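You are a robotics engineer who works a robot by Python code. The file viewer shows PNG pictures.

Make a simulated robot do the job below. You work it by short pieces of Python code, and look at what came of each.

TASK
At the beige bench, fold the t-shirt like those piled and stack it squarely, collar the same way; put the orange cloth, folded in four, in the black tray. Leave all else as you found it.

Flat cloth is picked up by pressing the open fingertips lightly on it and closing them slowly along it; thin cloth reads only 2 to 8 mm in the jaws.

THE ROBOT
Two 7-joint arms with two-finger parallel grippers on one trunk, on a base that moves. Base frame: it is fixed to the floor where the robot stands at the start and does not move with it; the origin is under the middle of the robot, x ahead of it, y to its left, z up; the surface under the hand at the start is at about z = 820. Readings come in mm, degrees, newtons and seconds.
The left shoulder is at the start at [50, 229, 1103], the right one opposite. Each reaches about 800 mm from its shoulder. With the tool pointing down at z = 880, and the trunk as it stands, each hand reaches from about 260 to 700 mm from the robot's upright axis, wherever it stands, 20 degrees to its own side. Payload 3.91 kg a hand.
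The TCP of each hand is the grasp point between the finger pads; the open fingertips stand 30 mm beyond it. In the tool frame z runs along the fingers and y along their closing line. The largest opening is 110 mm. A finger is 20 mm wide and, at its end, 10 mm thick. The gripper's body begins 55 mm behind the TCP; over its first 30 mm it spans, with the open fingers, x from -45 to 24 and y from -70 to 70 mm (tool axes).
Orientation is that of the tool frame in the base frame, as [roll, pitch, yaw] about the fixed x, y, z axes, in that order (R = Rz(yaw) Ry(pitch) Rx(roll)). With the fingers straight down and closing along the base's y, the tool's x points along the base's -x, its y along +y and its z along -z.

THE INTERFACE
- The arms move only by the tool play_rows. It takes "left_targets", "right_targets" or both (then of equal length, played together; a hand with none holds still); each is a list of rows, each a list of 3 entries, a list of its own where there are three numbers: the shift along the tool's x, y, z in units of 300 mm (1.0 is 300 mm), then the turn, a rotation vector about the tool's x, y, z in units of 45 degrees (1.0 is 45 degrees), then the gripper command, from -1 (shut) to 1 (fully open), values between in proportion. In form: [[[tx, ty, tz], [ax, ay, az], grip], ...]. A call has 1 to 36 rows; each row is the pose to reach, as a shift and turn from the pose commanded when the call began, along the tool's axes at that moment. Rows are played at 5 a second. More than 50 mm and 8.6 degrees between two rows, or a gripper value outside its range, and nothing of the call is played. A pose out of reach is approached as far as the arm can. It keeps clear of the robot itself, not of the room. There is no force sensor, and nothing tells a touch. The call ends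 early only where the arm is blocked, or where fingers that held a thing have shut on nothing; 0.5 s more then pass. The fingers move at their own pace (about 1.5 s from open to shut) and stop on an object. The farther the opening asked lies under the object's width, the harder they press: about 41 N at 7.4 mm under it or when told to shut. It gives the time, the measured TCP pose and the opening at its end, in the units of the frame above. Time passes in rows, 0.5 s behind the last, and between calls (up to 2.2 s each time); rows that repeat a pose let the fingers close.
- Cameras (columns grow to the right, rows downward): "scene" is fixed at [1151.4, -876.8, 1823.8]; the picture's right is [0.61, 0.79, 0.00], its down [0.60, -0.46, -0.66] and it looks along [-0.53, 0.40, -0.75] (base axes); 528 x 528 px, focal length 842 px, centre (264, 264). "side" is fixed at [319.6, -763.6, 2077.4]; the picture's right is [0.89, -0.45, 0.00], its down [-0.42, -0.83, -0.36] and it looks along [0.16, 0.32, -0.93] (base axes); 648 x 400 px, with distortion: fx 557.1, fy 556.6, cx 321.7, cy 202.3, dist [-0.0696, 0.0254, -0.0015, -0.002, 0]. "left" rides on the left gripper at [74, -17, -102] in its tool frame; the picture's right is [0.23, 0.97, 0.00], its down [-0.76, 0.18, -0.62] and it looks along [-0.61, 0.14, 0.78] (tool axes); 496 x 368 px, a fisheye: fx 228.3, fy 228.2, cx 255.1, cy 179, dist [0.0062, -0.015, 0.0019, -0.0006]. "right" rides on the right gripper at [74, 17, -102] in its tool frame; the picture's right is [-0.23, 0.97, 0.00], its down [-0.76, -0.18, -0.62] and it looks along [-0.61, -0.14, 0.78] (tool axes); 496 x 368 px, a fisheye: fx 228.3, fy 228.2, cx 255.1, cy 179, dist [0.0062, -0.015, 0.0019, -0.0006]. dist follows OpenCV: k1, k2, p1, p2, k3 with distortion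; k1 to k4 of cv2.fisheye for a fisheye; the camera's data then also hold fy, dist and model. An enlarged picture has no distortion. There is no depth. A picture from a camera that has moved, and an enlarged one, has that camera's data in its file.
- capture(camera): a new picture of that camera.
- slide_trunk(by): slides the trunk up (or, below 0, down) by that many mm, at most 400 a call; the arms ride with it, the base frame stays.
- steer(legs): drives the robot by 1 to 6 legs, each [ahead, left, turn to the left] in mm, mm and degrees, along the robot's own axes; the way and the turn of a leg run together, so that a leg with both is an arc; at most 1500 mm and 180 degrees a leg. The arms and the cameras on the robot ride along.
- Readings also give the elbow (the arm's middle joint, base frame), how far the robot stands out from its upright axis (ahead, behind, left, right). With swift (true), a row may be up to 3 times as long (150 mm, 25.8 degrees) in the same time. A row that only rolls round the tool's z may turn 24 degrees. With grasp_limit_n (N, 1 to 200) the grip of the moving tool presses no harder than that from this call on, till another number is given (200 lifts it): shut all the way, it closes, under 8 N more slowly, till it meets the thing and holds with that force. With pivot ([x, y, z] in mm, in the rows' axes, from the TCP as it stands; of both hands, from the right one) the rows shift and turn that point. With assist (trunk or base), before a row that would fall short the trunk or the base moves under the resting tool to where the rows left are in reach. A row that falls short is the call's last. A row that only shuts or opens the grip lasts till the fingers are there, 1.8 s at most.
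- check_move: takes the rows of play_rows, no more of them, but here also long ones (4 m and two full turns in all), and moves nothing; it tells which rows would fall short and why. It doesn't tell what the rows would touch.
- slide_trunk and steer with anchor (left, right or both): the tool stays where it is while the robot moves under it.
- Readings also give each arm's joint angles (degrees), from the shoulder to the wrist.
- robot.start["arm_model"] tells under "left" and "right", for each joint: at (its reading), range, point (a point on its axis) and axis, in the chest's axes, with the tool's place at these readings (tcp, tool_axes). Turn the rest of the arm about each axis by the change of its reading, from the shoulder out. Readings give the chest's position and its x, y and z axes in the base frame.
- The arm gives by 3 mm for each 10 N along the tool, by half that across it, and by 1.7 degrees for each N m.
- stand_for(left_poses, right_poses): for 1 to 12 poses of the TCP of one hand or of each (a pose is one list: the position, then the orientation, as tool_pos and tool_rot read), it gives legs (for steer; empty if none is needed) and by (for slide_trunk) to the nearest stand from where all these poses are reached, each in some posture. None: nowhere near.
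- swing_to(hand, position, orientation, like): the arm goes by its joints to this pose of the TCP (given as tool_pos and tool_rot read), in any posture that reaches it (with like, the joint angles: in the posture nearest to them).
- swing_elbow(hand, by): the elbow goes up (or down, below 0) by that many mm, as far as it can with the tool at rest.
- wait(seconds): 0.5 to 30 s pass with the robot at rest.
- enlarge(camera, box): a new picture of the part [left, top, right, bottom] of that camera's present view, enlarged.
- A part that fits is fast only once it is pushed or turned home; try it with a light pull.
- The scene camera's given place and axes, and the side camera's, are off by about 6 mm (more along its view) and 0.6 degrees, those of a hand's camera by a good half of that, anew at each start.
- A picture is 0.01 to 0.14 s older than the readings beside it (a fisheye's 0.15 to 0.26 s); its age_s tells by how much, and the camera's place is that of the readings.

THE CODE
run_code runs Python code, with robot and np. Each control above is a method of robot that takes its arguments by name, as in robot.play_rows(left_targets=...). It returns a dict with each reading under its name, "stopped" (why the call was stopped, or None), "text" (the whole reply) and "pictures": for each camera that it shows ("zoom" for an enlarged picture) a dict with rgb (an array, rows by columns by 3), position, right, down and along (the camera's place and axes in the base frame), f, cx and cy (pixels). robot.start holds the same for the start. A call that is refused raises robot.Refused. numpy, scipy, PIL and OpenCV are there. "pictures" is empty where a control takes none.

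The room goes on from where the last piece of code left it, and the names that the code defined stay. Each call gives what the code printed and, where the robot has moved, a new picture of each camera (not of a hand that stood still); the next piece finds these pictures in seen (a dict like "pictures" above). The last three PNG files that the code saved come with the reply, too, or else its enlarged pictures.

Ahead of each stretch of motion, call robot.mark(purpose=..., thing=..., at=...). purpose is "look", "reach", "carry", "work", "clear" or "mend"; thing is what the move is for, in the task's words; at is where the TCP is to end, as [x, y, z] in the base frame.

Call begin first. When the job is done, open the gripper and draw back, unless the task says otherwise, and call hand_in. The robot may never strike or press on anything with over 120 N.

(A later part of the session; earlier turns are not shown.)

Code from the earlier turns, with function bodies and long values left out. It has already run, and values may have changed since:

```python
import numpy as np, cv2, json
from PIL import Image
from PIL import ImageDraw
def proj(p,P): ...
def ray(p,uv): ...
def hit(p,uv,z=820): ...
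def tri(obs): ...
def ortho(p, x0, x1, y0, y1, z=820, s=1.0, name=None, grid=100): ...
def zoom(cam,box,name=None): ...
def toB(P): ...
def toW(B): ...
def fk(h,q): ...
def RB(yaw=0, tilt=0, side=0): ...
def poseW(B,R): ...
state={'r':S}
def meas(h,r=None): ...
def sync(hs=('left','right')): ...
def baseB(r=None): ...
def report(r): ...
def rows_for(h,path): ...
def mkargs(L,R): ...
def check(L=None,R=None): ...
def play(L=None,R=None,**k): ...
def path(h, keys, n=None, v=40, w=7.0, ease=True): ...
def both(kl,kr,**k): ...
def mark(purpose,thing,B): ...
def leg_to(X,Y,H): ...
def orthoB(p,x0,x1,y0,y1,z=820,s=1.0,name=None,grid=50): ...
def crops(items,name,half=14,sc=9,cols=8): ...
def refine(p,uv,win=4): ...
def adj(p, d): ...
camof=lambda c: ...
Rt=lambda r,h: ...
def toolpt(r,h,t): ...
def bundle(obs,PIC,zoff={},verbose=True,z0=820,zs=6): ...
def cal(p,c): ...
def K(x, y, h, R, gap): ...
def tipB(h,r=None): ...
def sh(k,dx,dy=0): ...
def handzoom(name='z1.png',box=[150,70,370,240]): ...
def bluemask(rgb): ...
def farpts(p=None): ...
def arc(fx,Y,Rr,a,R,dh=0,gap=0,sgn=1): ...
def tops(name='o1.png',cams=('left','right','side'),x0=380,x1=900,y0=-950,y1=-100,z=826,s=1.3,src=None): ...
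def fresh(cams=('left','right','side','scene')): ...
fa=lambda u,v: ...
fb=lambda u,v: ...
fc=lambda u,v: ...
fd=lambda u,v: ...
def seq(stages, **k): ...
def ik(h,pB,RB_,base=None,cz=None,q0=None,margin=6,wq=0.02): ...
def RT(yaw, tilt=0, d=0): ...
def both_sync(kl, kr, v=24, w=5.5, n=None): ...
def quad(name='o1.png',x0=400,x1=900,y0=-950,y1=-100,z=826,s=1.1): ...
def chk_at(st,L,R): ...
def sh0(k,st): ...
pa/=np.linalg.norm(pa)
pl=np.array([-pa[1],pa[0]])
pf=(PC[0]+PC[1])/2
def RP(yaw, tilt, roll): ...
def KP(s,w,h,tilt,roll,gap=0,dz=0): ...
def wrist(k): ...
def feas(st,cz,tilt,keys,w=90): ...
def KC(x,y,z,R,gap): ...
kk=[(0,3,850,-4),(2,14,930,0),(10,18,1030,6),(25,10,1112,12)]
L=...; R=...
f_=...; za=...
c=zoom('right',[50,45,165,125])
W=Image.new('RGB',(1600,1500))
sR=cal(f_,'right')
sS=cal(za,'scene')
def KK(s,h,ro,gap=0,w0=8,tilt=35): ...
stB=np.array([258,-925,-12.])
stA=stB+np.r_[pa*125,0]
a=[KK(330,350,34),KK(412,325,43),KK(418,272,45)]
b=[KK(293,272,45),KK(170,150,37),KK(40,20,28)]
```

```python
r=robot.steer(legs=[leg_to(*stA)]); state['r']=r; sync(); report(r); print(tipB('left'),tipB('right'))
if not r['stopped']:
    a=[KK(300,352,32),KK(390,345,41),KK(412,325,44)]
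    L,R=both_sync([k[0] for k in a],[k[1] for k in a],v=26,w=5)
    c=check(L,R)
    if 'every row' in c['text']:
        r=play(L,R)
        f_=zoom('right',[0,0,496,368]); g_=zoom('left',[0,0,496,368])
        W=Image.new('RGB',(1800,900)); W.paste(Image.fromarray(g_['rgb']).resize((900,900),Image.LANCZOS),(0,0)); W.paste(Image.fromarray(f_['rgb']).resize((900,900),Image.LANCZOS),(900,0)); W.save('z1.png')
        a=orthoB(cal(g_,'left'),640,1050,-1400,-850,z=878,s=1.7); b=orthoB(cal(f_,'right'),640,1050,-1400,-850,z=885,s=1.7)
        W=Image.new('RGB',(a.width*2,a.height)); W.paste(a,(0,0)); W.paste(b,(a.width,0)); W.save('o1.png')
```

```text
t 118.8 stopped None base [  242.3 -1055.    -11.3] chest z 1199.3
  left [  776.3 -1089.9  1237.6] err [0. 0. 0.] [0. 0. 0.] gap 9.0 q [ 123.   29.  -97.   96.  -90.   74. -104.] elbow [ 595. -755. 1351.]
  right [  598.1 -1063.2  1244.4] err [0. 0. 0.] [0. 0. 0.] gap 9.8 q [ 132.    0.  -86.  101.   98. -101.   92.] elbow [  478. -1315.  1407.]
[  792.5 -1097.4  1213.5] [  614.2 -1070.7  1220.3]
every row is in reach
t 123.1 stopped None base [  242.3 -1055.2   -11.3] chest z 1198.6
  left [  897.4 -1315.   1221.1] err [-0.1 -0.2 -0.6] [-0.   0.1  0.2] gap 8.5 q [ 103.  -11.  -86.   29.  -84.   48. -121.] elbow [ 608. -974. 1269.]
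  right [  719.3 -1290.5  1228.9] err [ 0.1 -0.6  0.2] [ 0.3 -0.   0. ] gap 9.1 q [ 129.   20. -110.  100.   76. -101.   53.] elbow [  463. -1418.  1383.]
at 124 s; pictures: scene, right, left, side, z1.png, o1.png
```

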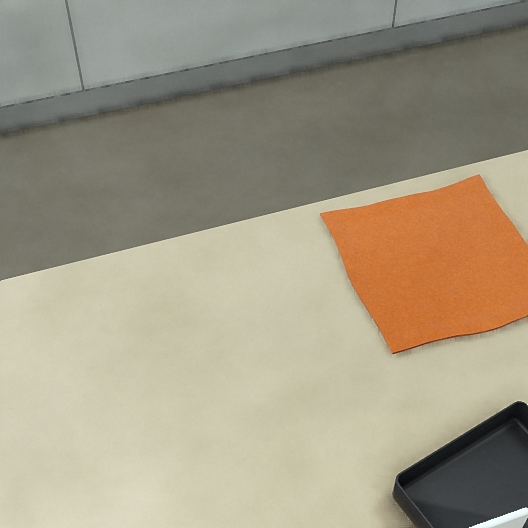

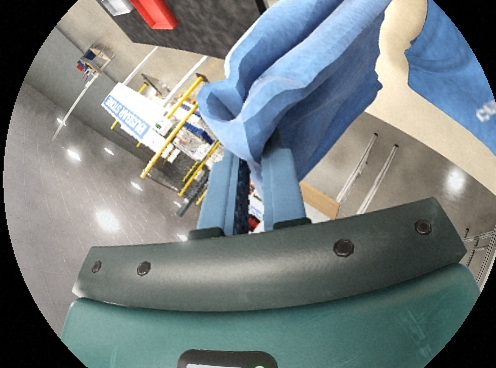

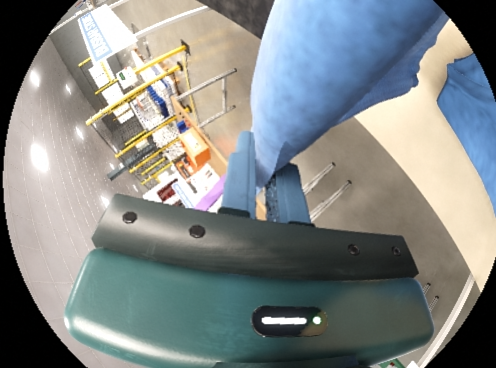

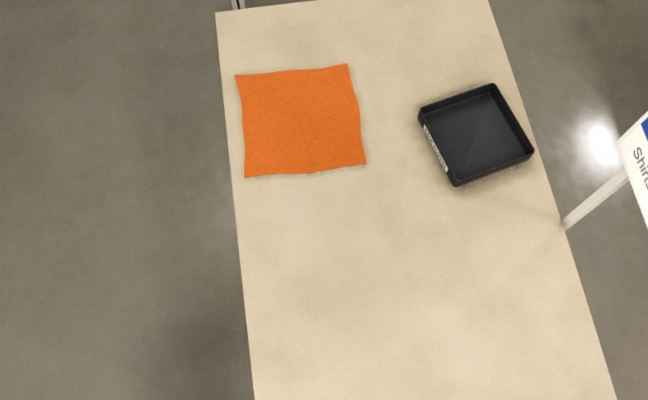

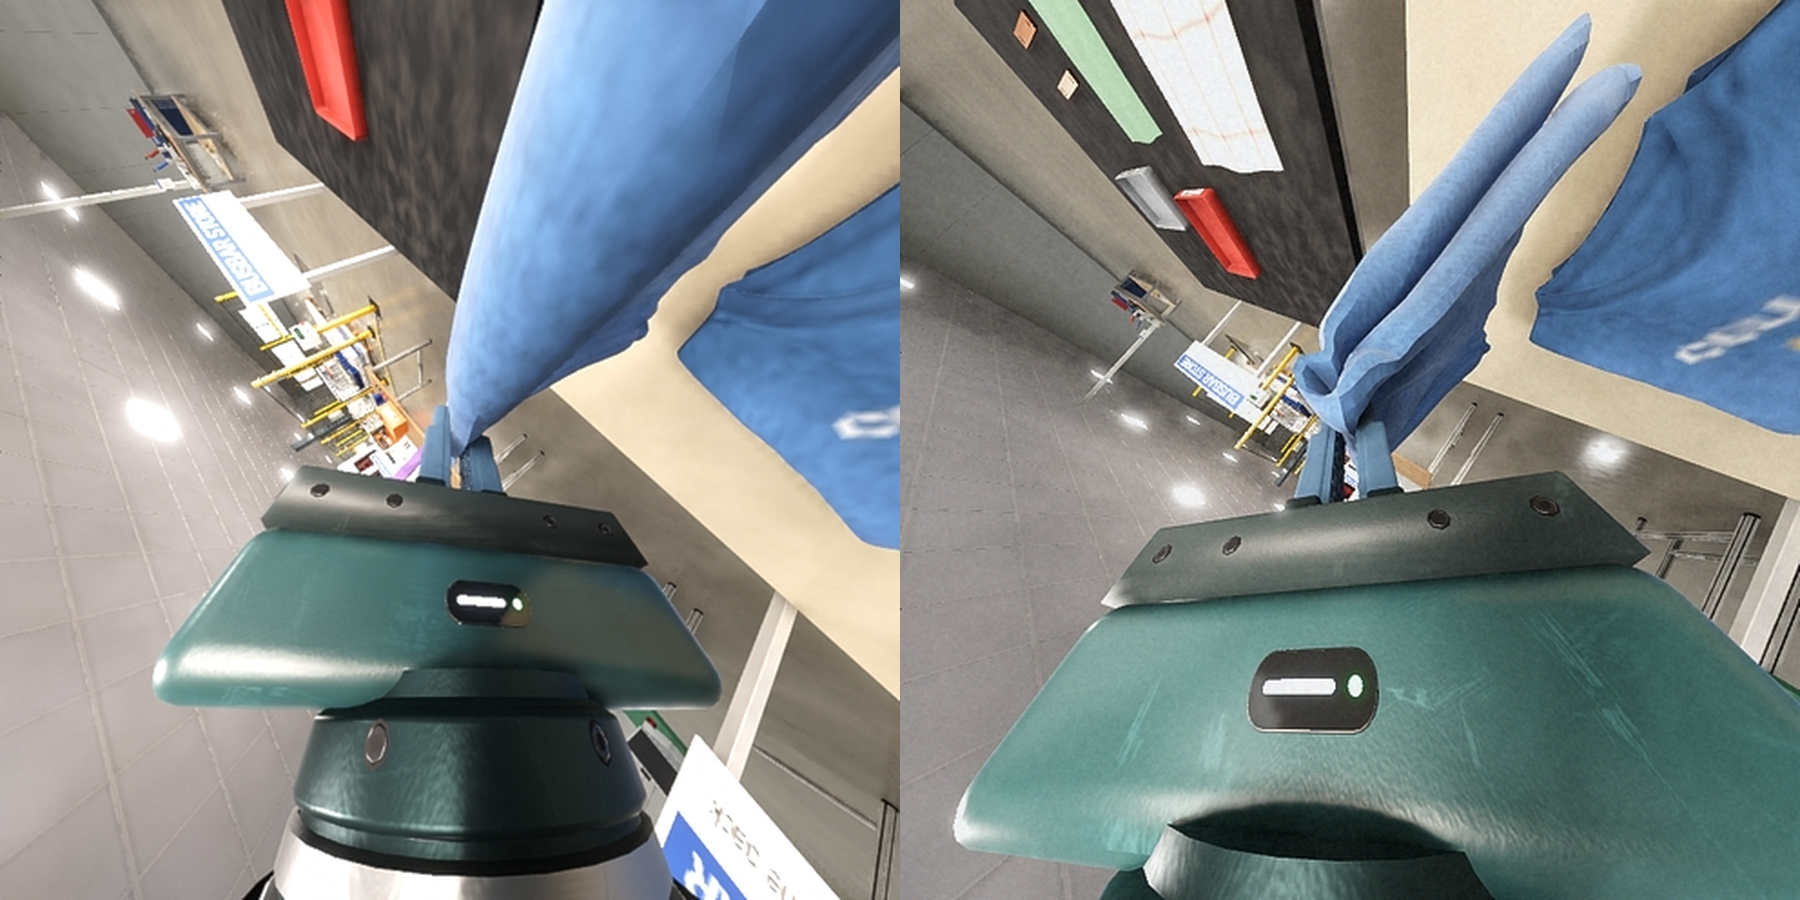

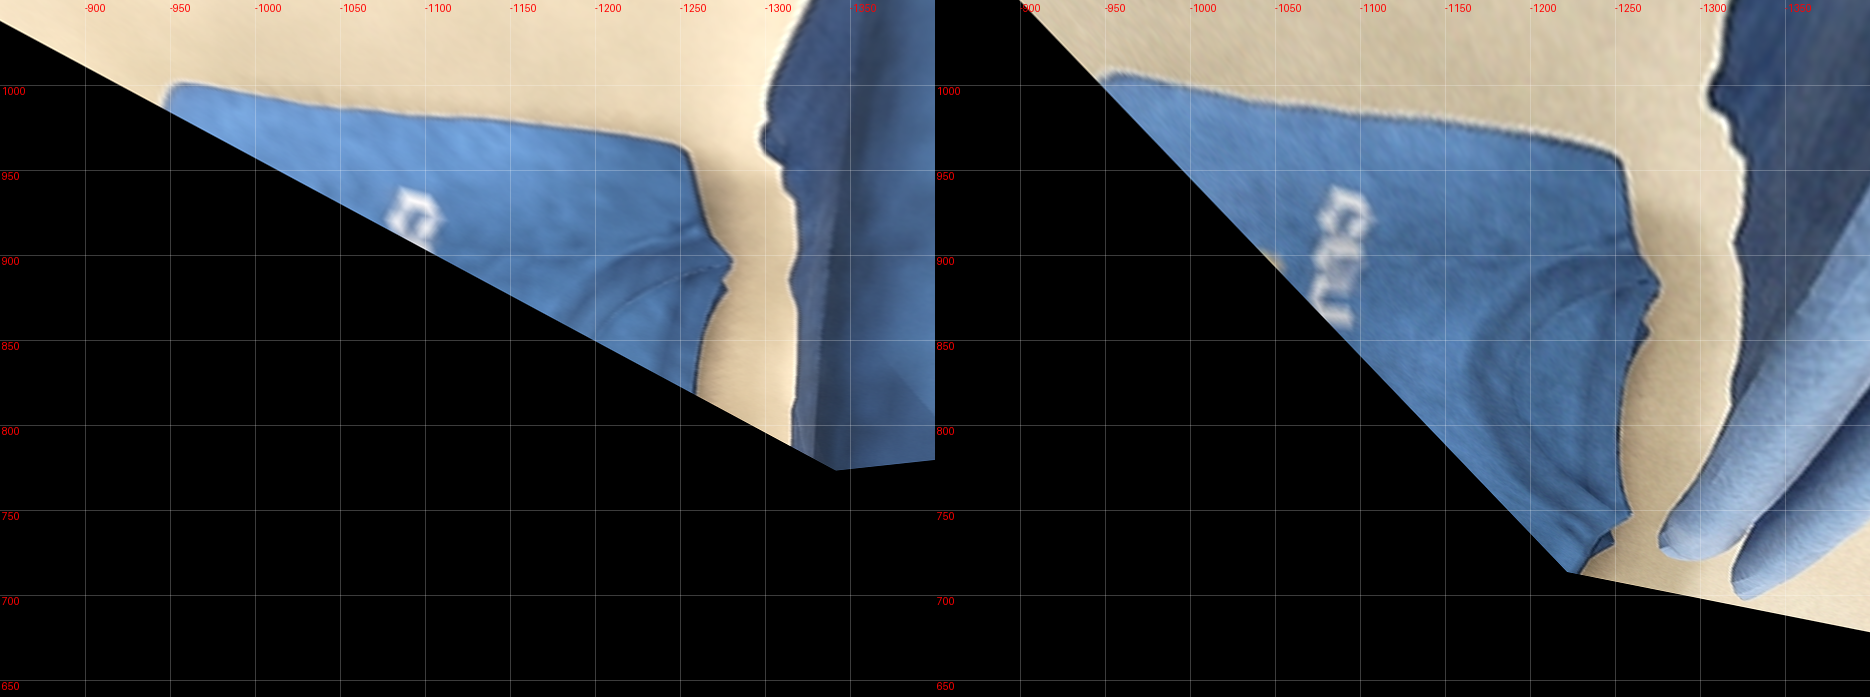

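```python
a=[KK(418,295,45),KK(418,263,45)]
L,R=both_sync([k[0] for k in a],[k[1] for k in a],v=20,w=5); c=check(L,R)
if 'every row' in c['text']:
    r=play(L,R)
    b=baseB(); r=robot.steer(legs=[leg_to(b[0]-pa[0]*125,b[1]-pa[1]*125,b[2])]); state['r']=r; sync(); report(r)
    def sw(p): d=np.asarray(p)[:2]-pf; return np.array([d@pa,d@pl,p[2]-879])
    print(sw(tipB('left')),sw(tipB('right')))
    def wide(name='z1.png'):
        f_=zoom('right',[0,0,496,368]); g_=zoom('left',[0,0,496,368])
        W=Image.new('RGB',(1800,900)); W.paste(Image.fromarray(g_['rgb']).resize((900,900),Image.LANCZOS),(0,0)); W.paste(Image.fromarray(f_['rgb']).resize((900,900),Image.LANCZOS),(900,0)); W.save(name); return g_,f_
    g_,f_=wide()
```

```text
every row is in reach
t 124.9 stopped None base [  242.3 -1055.2   -11.3] chest z 1199.0
  left [  897.  -1320.8  1159. ] err [ 0.2 -0.3 -0.4] [ 0.1 -0.1 -0.2] gap 8.5 q [  98.   -8.  -90.   36.  -88.   41. -116.] elbow [ 621. -960. 1239.]
  right [  718.  -1295.4  1166.1] err [-0.5  0.2 -0.3] [ 0.1 -0.3  0.1] gap 9.1 q [ 124.   19. -115.  106.   71.  -99.   60.] elbow [  479. -1420.  1360.]
t 126.9 stopped None base [ 262.8 -933.5  -11.1] chest z 1198.8
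  left [  913.5 -1198.3  1158.3] err [0. 0. 0.] [0. 0. 0.] gap 8.5 q [  98.   -8.  -90.   36.  -88.   41. -116.] elbow [ 638. -837. 1239.]
  right [  735.1 -1172.9  1166. ] err [0. 0. 0.] [0. 0. 0.] gap 9.1 q [ 124.   19. -115.  106.   71.  -99.   60.] elbow [  496. -1297.  1360.]
[294.7  97.7 261.9] [294.2 -82.4 269.7]
at 127 s; pictures: scene, right, left, side, z1.png
```

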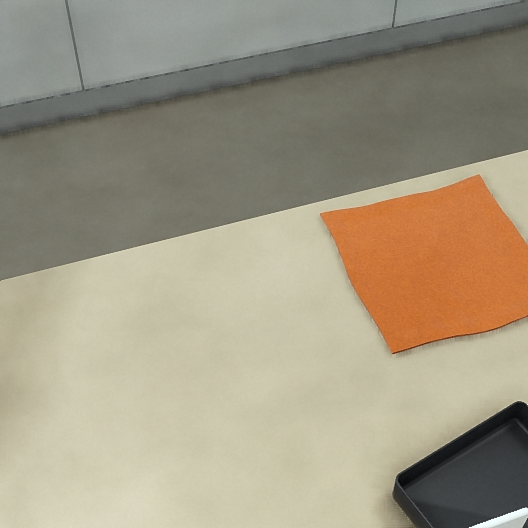

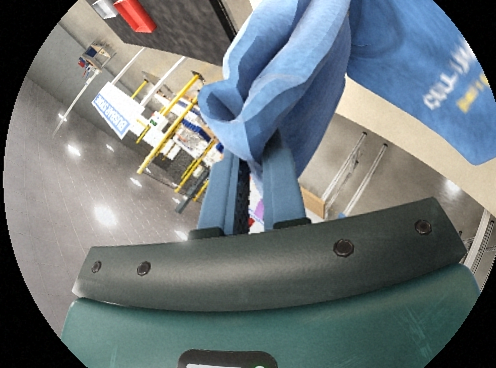

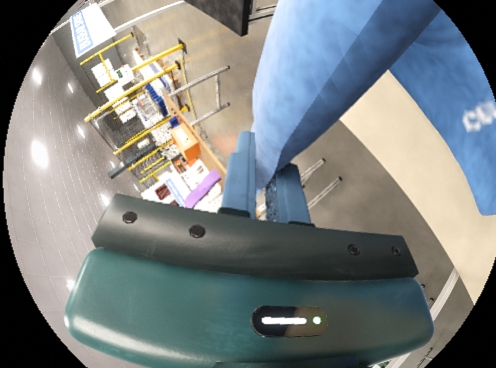

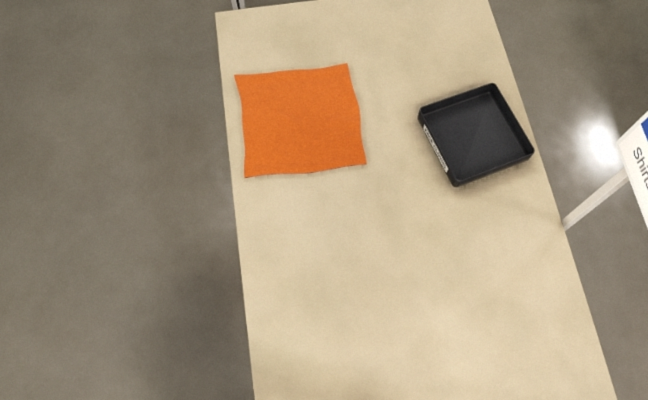

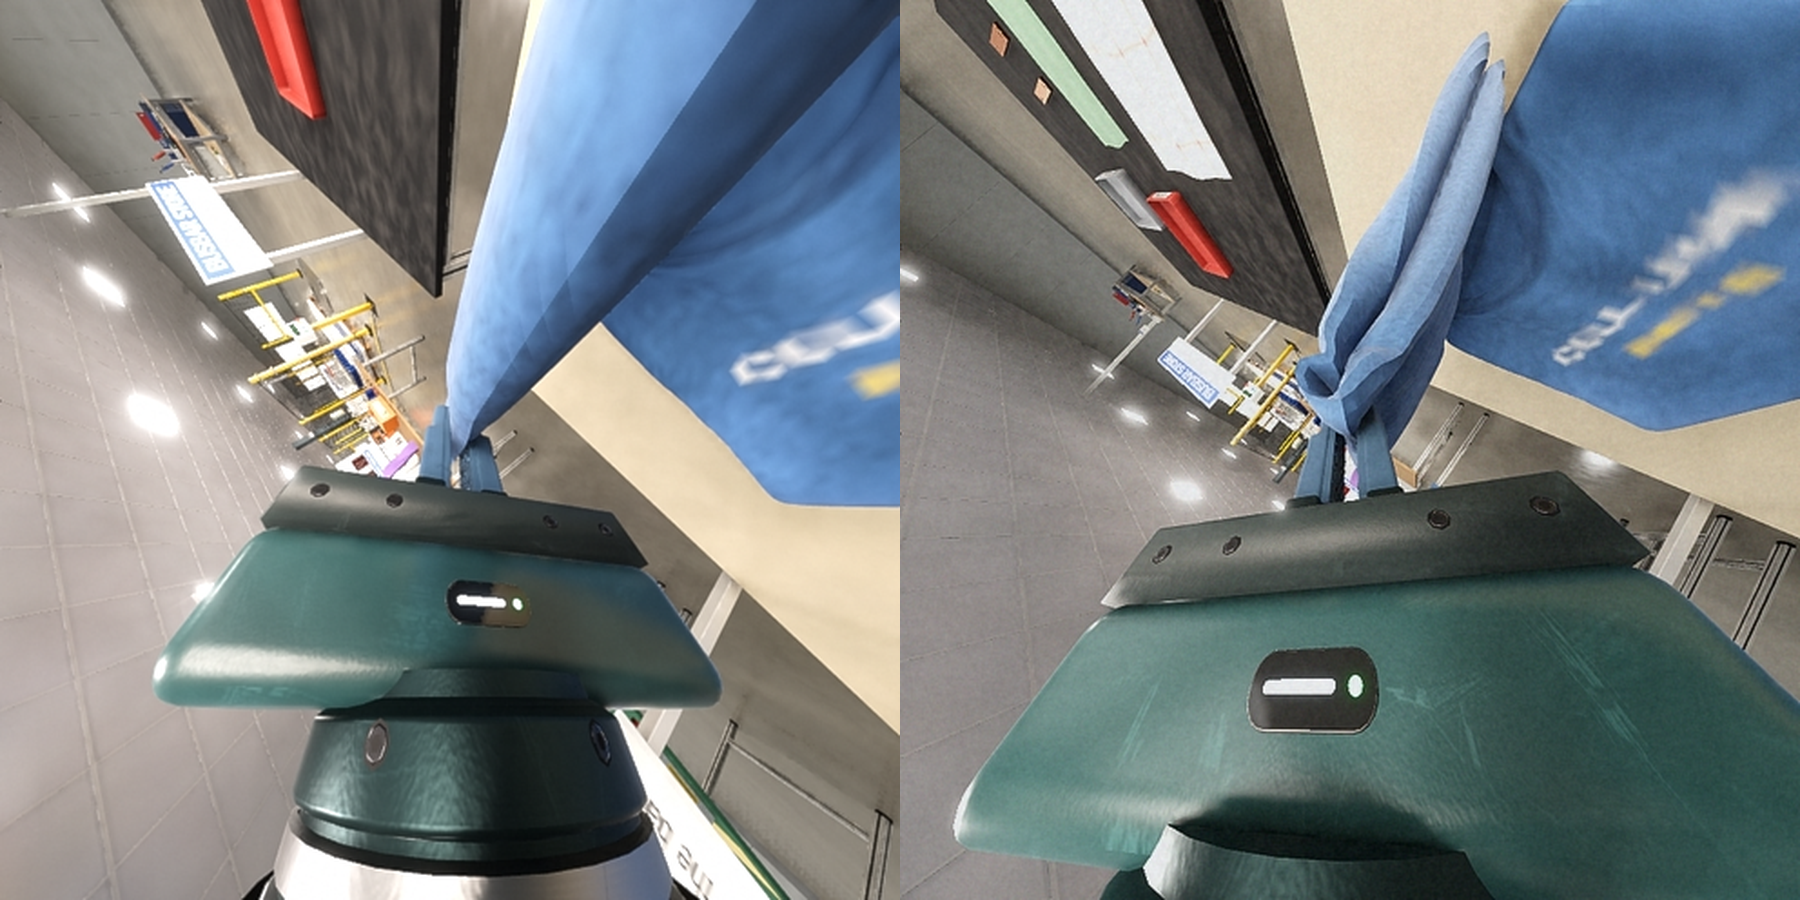

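```python
a=[KK(238,198,42),KK(172,130,37),KK(112,70,33)]
L,R=both_sync([k[0] for k in a],[k[1] for k in a],v=22,w=5); c=check(L,R)
if 'every row' in c['text']:
    r=play(L,R); g_,f_=wide()
    Q=fresh(('left','right'))
```

```text
every row is in reach
t 131.9 stopped None base [ 262.9 -933.1  -11.1] chest z 1199.4
  left [  938.4 -1021.1   970.2] err [-0.   0.2  0.6] [-0.2  0.3  0. ] gap 8.5 q [  86.   19. -103.   64. -101.   30. -112.] elbow [ 664. -692. 1175.]
  right [ 760.2 -996.5  976.3] err [ 0.1 -0.  -0.3] [-0.2  0.1 -0. ] gap 9.1 q [  98.  -10. -116.   81.   64.  -92.   80.] elbow [  575. -1155.  1232.]
at 132 s; pictures: scene, right, left, side, z1.png
```

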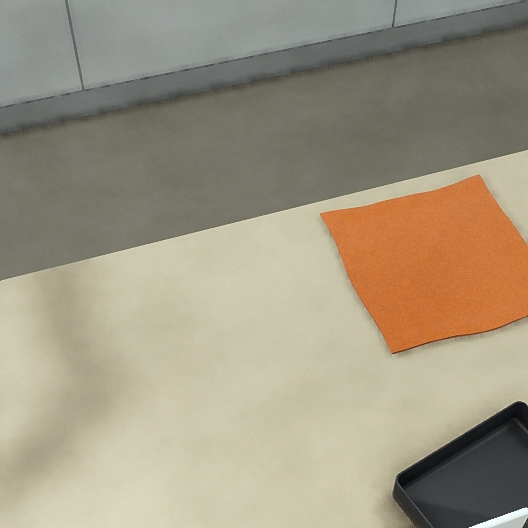

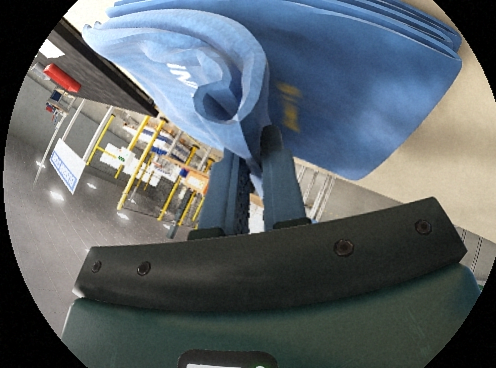

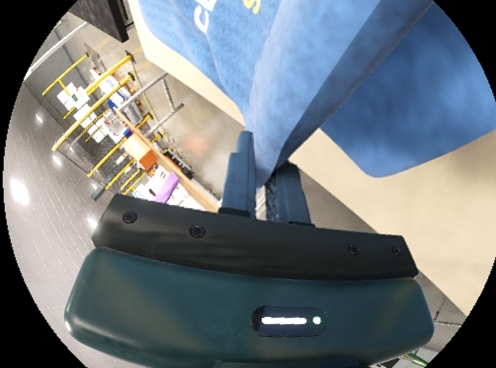

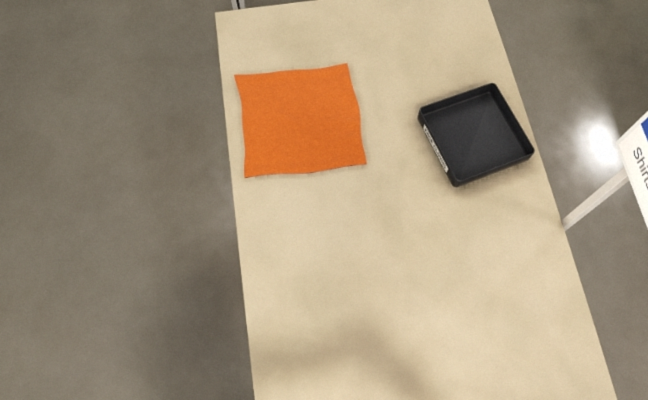

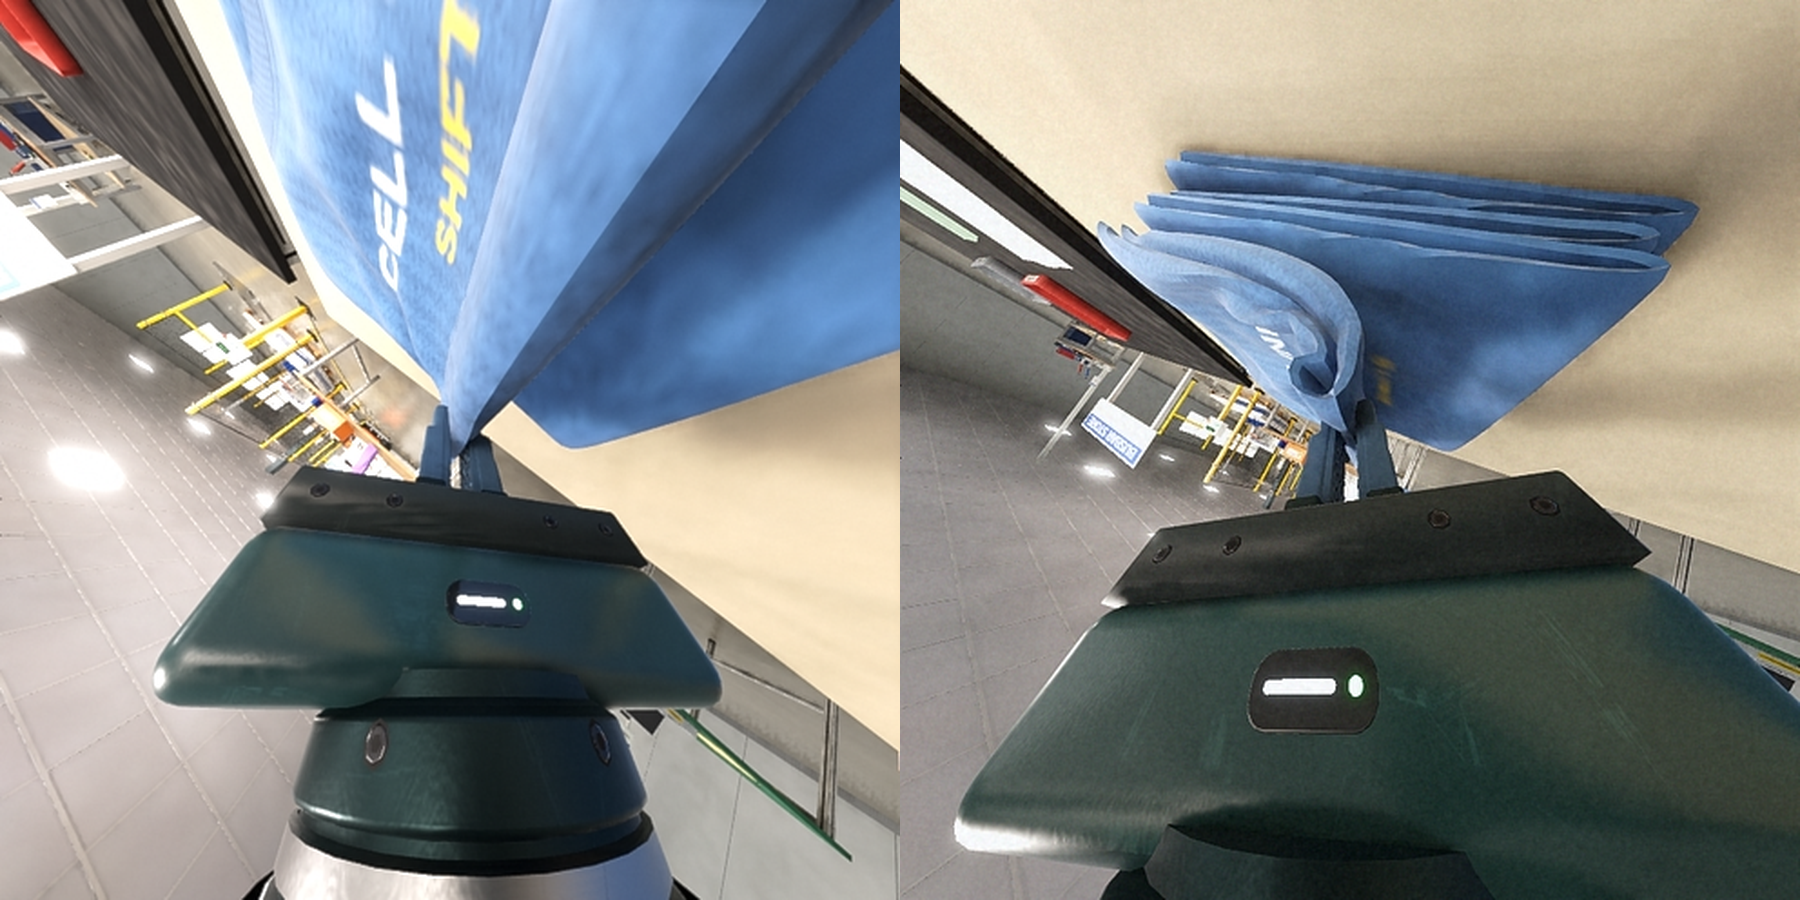

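```python
zz=zoom('right',[70,0,290,130]); Image.fromarray(zz['rgb']).resize((1240,1240),Image.LANCZOS).save('z2.png')
def sideview(p,w=-132,s0=-40,s1=400,z0=815,z1=990,sc=3.5,name=None):
    ss=s0+(np.arange(int((s1-s0)*sc))+.5)/sc; zs=z1-(np.arange(int((z1-z0)*sc))+.5)/sc
    Z,Sg=np.meshgrid(zs,ss,indexing='ij'); XY=pf+Sg[...,None]*pa+w*pl
    uv=proj(p,toW(np.concatenate([XY,Z[...,None]],-1))).astype(np.float32)-.5
    im=Image.fromarray(cv2.remap(p['rgb'],uv[...,0],uv[...,1],cv2.INTER_CUBIC)); d=ImageDraw.Draw(im,'RGBA')
    for s in range(0,s1,50): d.line([((s-s0)*sc,0),((s-s0)*sc,im.height)],fill=(255,255,255,70)); d.text(((s-s0)*sc,2),str(s),fill=(255,0,0))
    for z in range(820,z1,20): d.line([(0,(z1-z)*sc),(im.width,(z1-z)*sc)],fill=(255,255,255,70)); d.text((2,(z1-z)*sc),str(z),fill=(255,0,0))
    if name: im.save(name)
    return im
sideview(cal(f_,'right'),name='o1.png')
fr=cal(f_,'right'); print(sw(toB(fr['position'])))
```

```text
[  66.  -203.3  118.9]
at 132 s; pictures: z2.png, o1.png
```

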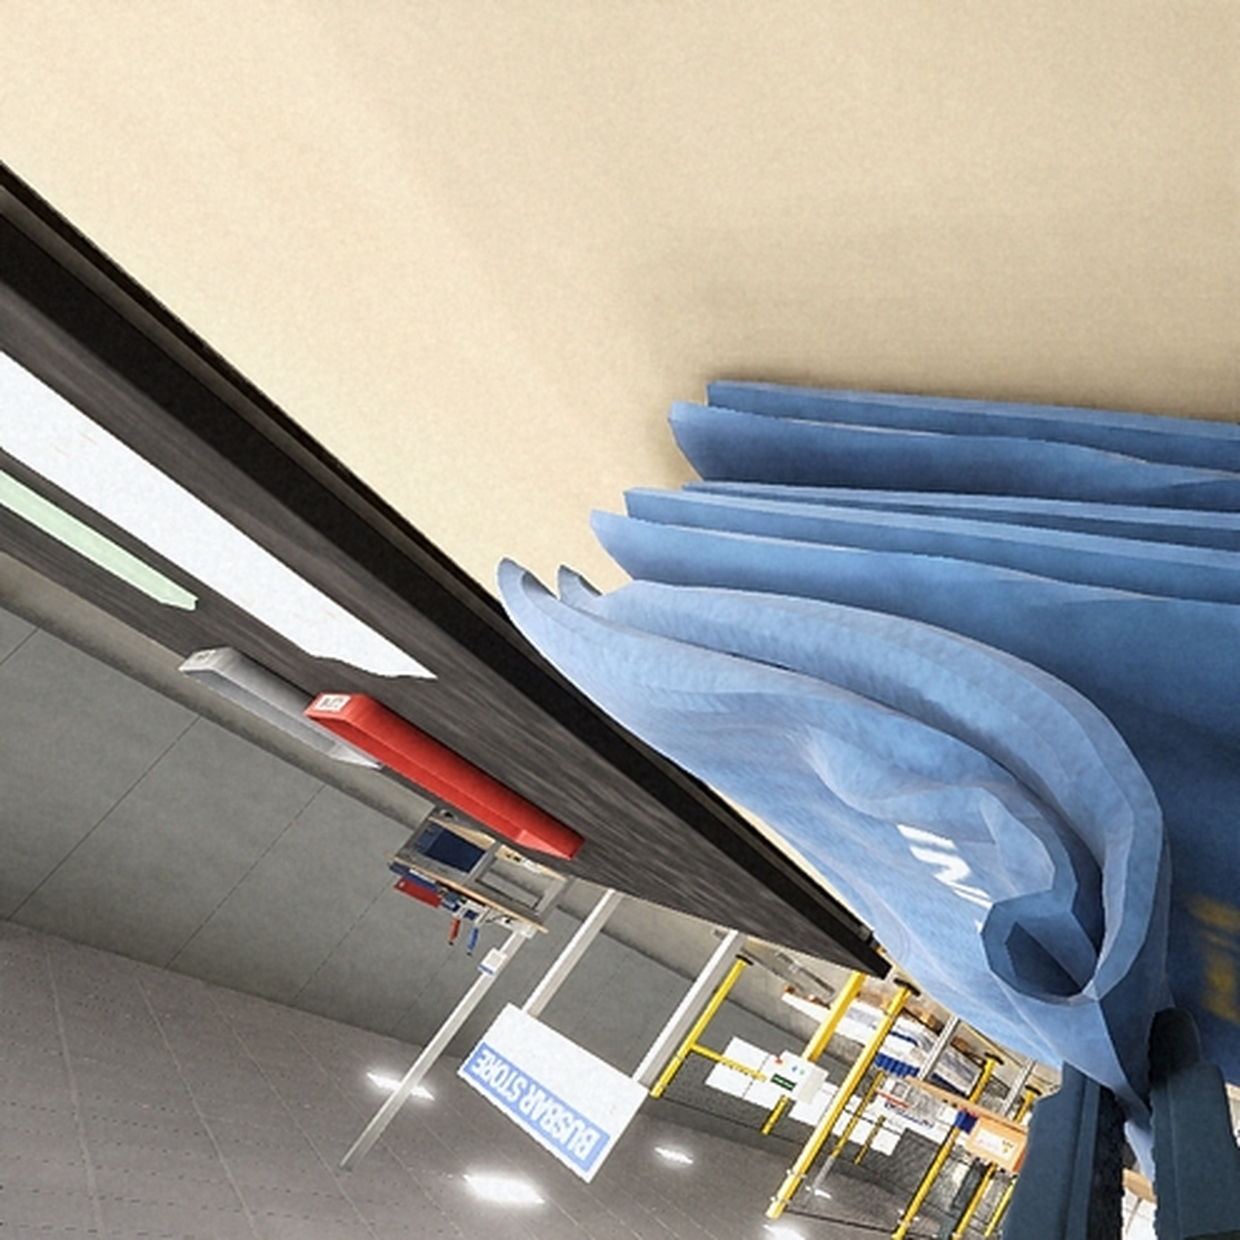

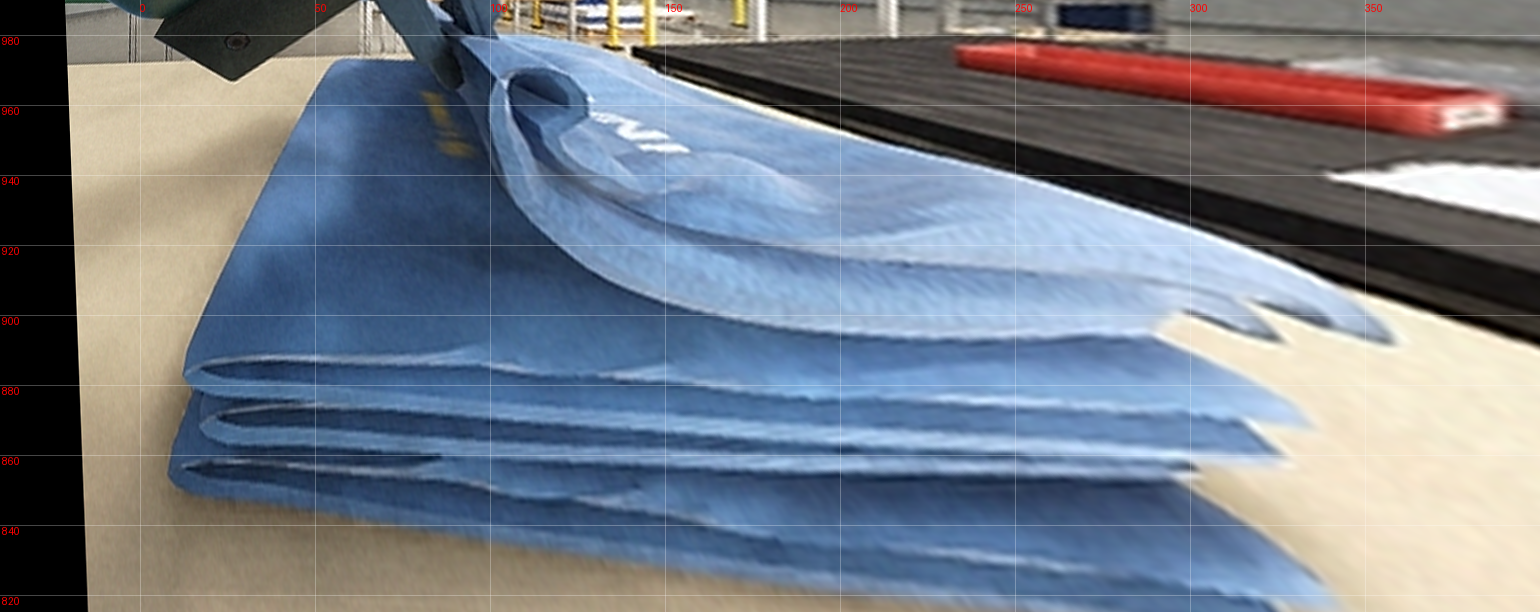

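```python
a=[KK(88,44,35,w0=6),KK(70,22,37,w0=5)]
L,R=both_sync([k[0] for k in a],[k[1] for k in a],v=14,w=5); c=check(L,R)
if 'every row' in c['text']:
    r=play(L,R); g_,f_=wide(); sideview(cal(f_,'right'),name='o1.png'); print(sw(toB(cal(f_,'right')['position'])))
```

```text
every row is in reach
t 134.2 stopped None base [ 262.9 -933.1  -11.1] chest z 1198.9
  left [ 941.4 -977.6  920.2] err [-0.1  0.4 -0.4] [-0.1  0.  -0.1] gap 8.6 q [  80.   25. -103.   64.  -97.   22. -120.] elbow [ 655. -660. 1145.]
  right [ 763.4 -953.3  927.4] err [ 0.3 -0.2 -0.2] [ 0.  -0.1 -0. ] gap 9.2 q [  87.  -20. -117.   66.   58.  -95.   76.] elbow [  569. -1101.  1174.]
[  21.4 -206.    67.4]
at 134 s; pictures: scene, right, left, side, z1.png, o1.png
```

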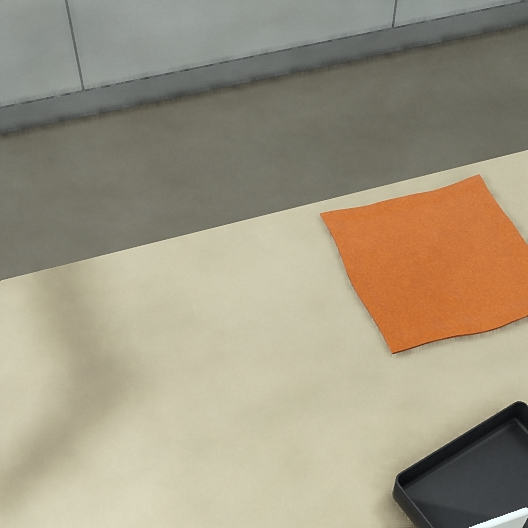

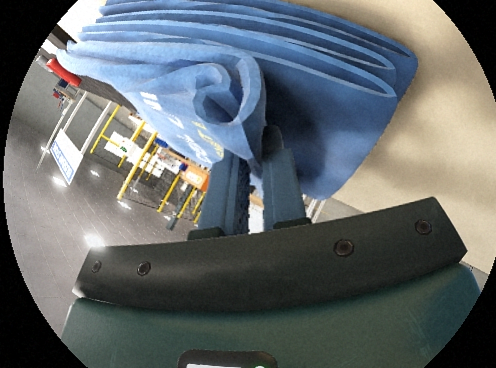

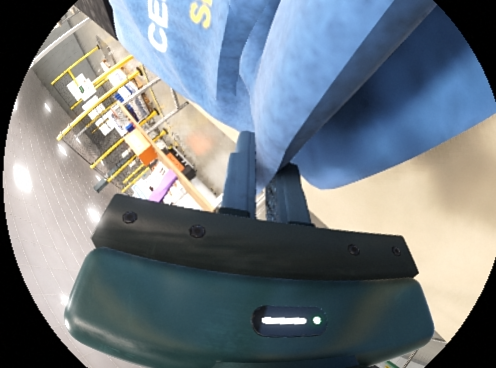

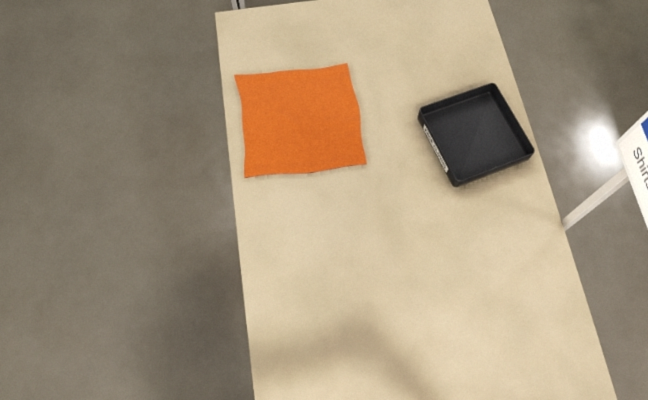

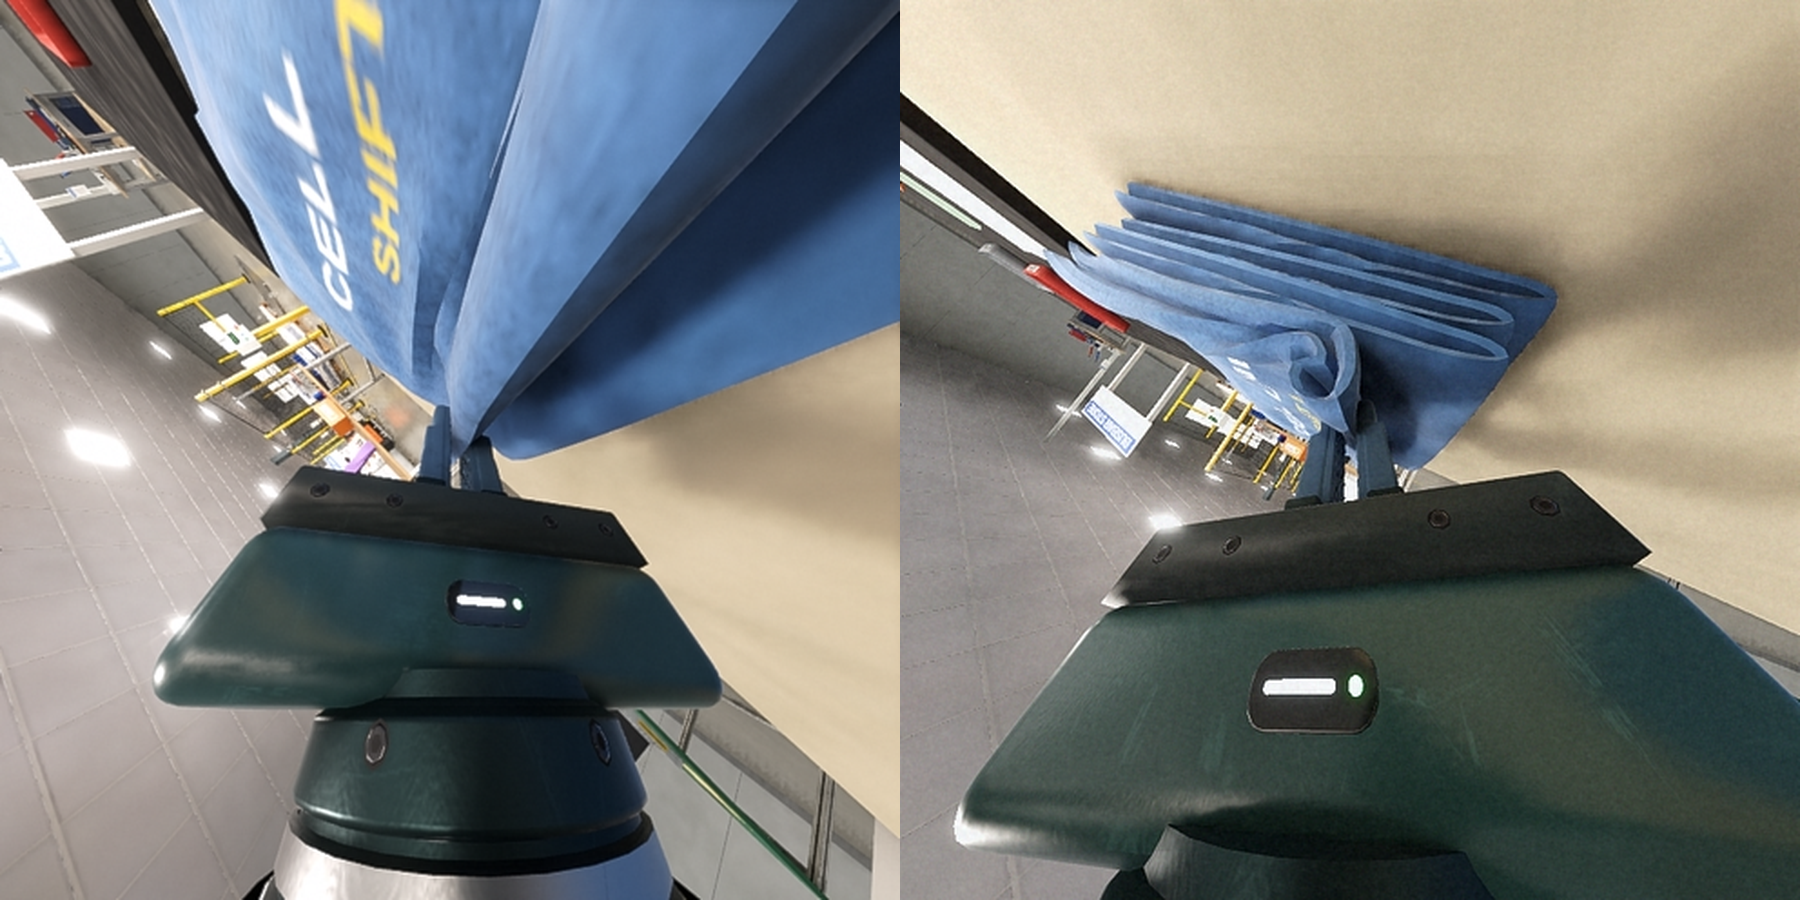

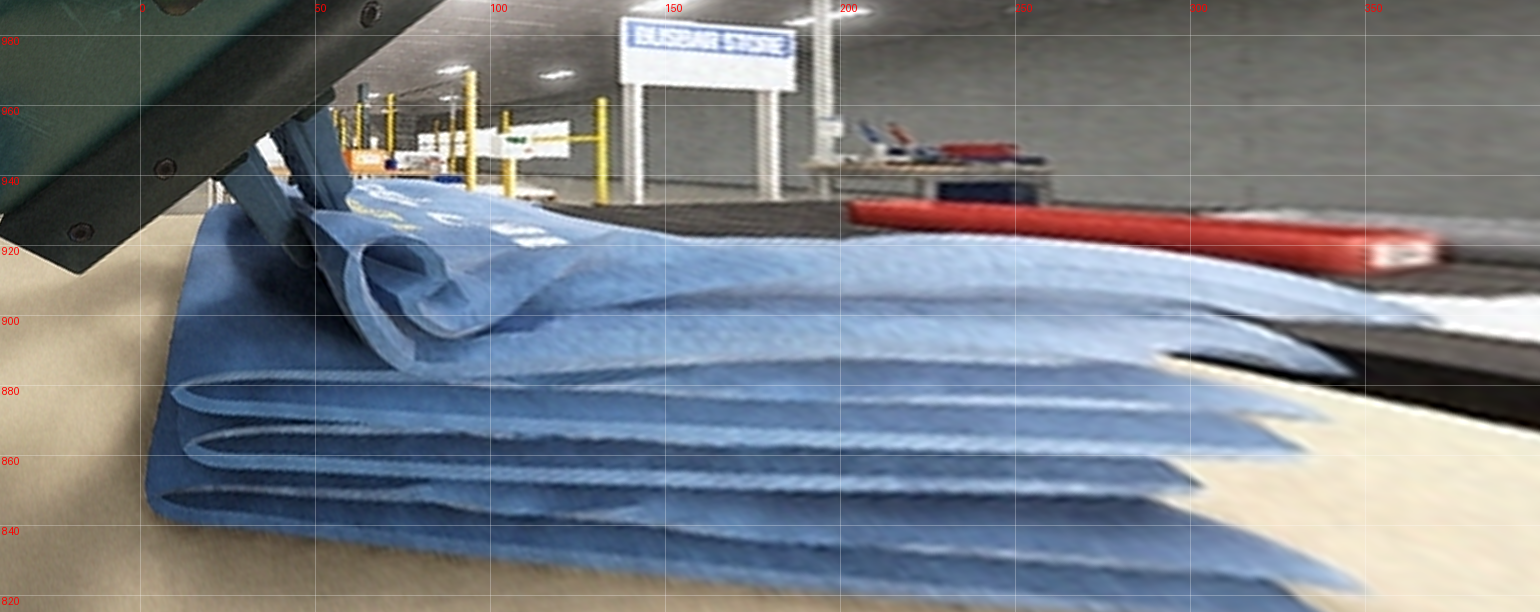

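```python
a=[KK(60,23,34,w0=6),KK(48,22,30,w0=6)]
L,R=both_sync([k[0] for k in a],[k[1] for k in a],v=8,w=5)
for s,h,ro,g in [(47,24,27,22),(45,28,20,42),(44,32,12,62),(44,36,4,80)]:
    k=KK(s,h,ro,g,w0=6); L.append(k[0]); R.append(k[1])
c=check(L,R)
if 'every row' in c['text']:
    r=play(L,R); g_,f_=wide(); sideview(cal(f_,'right'),name='o1.png'); print(sw(toB(cal(f_,'right')['position'])))
```

```text
every row is in reach
t 136.9 stopped None base [ 262.9 -933.1  -11.1] chest z 1199.1
  left [ 944.5 -965.7  939.2] err [ 0.3 -0.4 -0.3] [-0.1  0.   0.2] gap 79.6 q [  91.   14. -114.   62. -110.   47. -112.] elbow [ 665. -716. 1195.]
  right [ 765.6 -940.1  946.4] err [-0.3  0.4 -0.1] [-0.2  0.2 -0. ] gap 80.1 q [  88.   -3. -106.   85.   53.  -78.   92.] elbow [  575. -1191.  1183.]
[  23.9 -205.5  102.3]
at 137 s; pictures: scene, right, left, side, z1.png, o1.png
```

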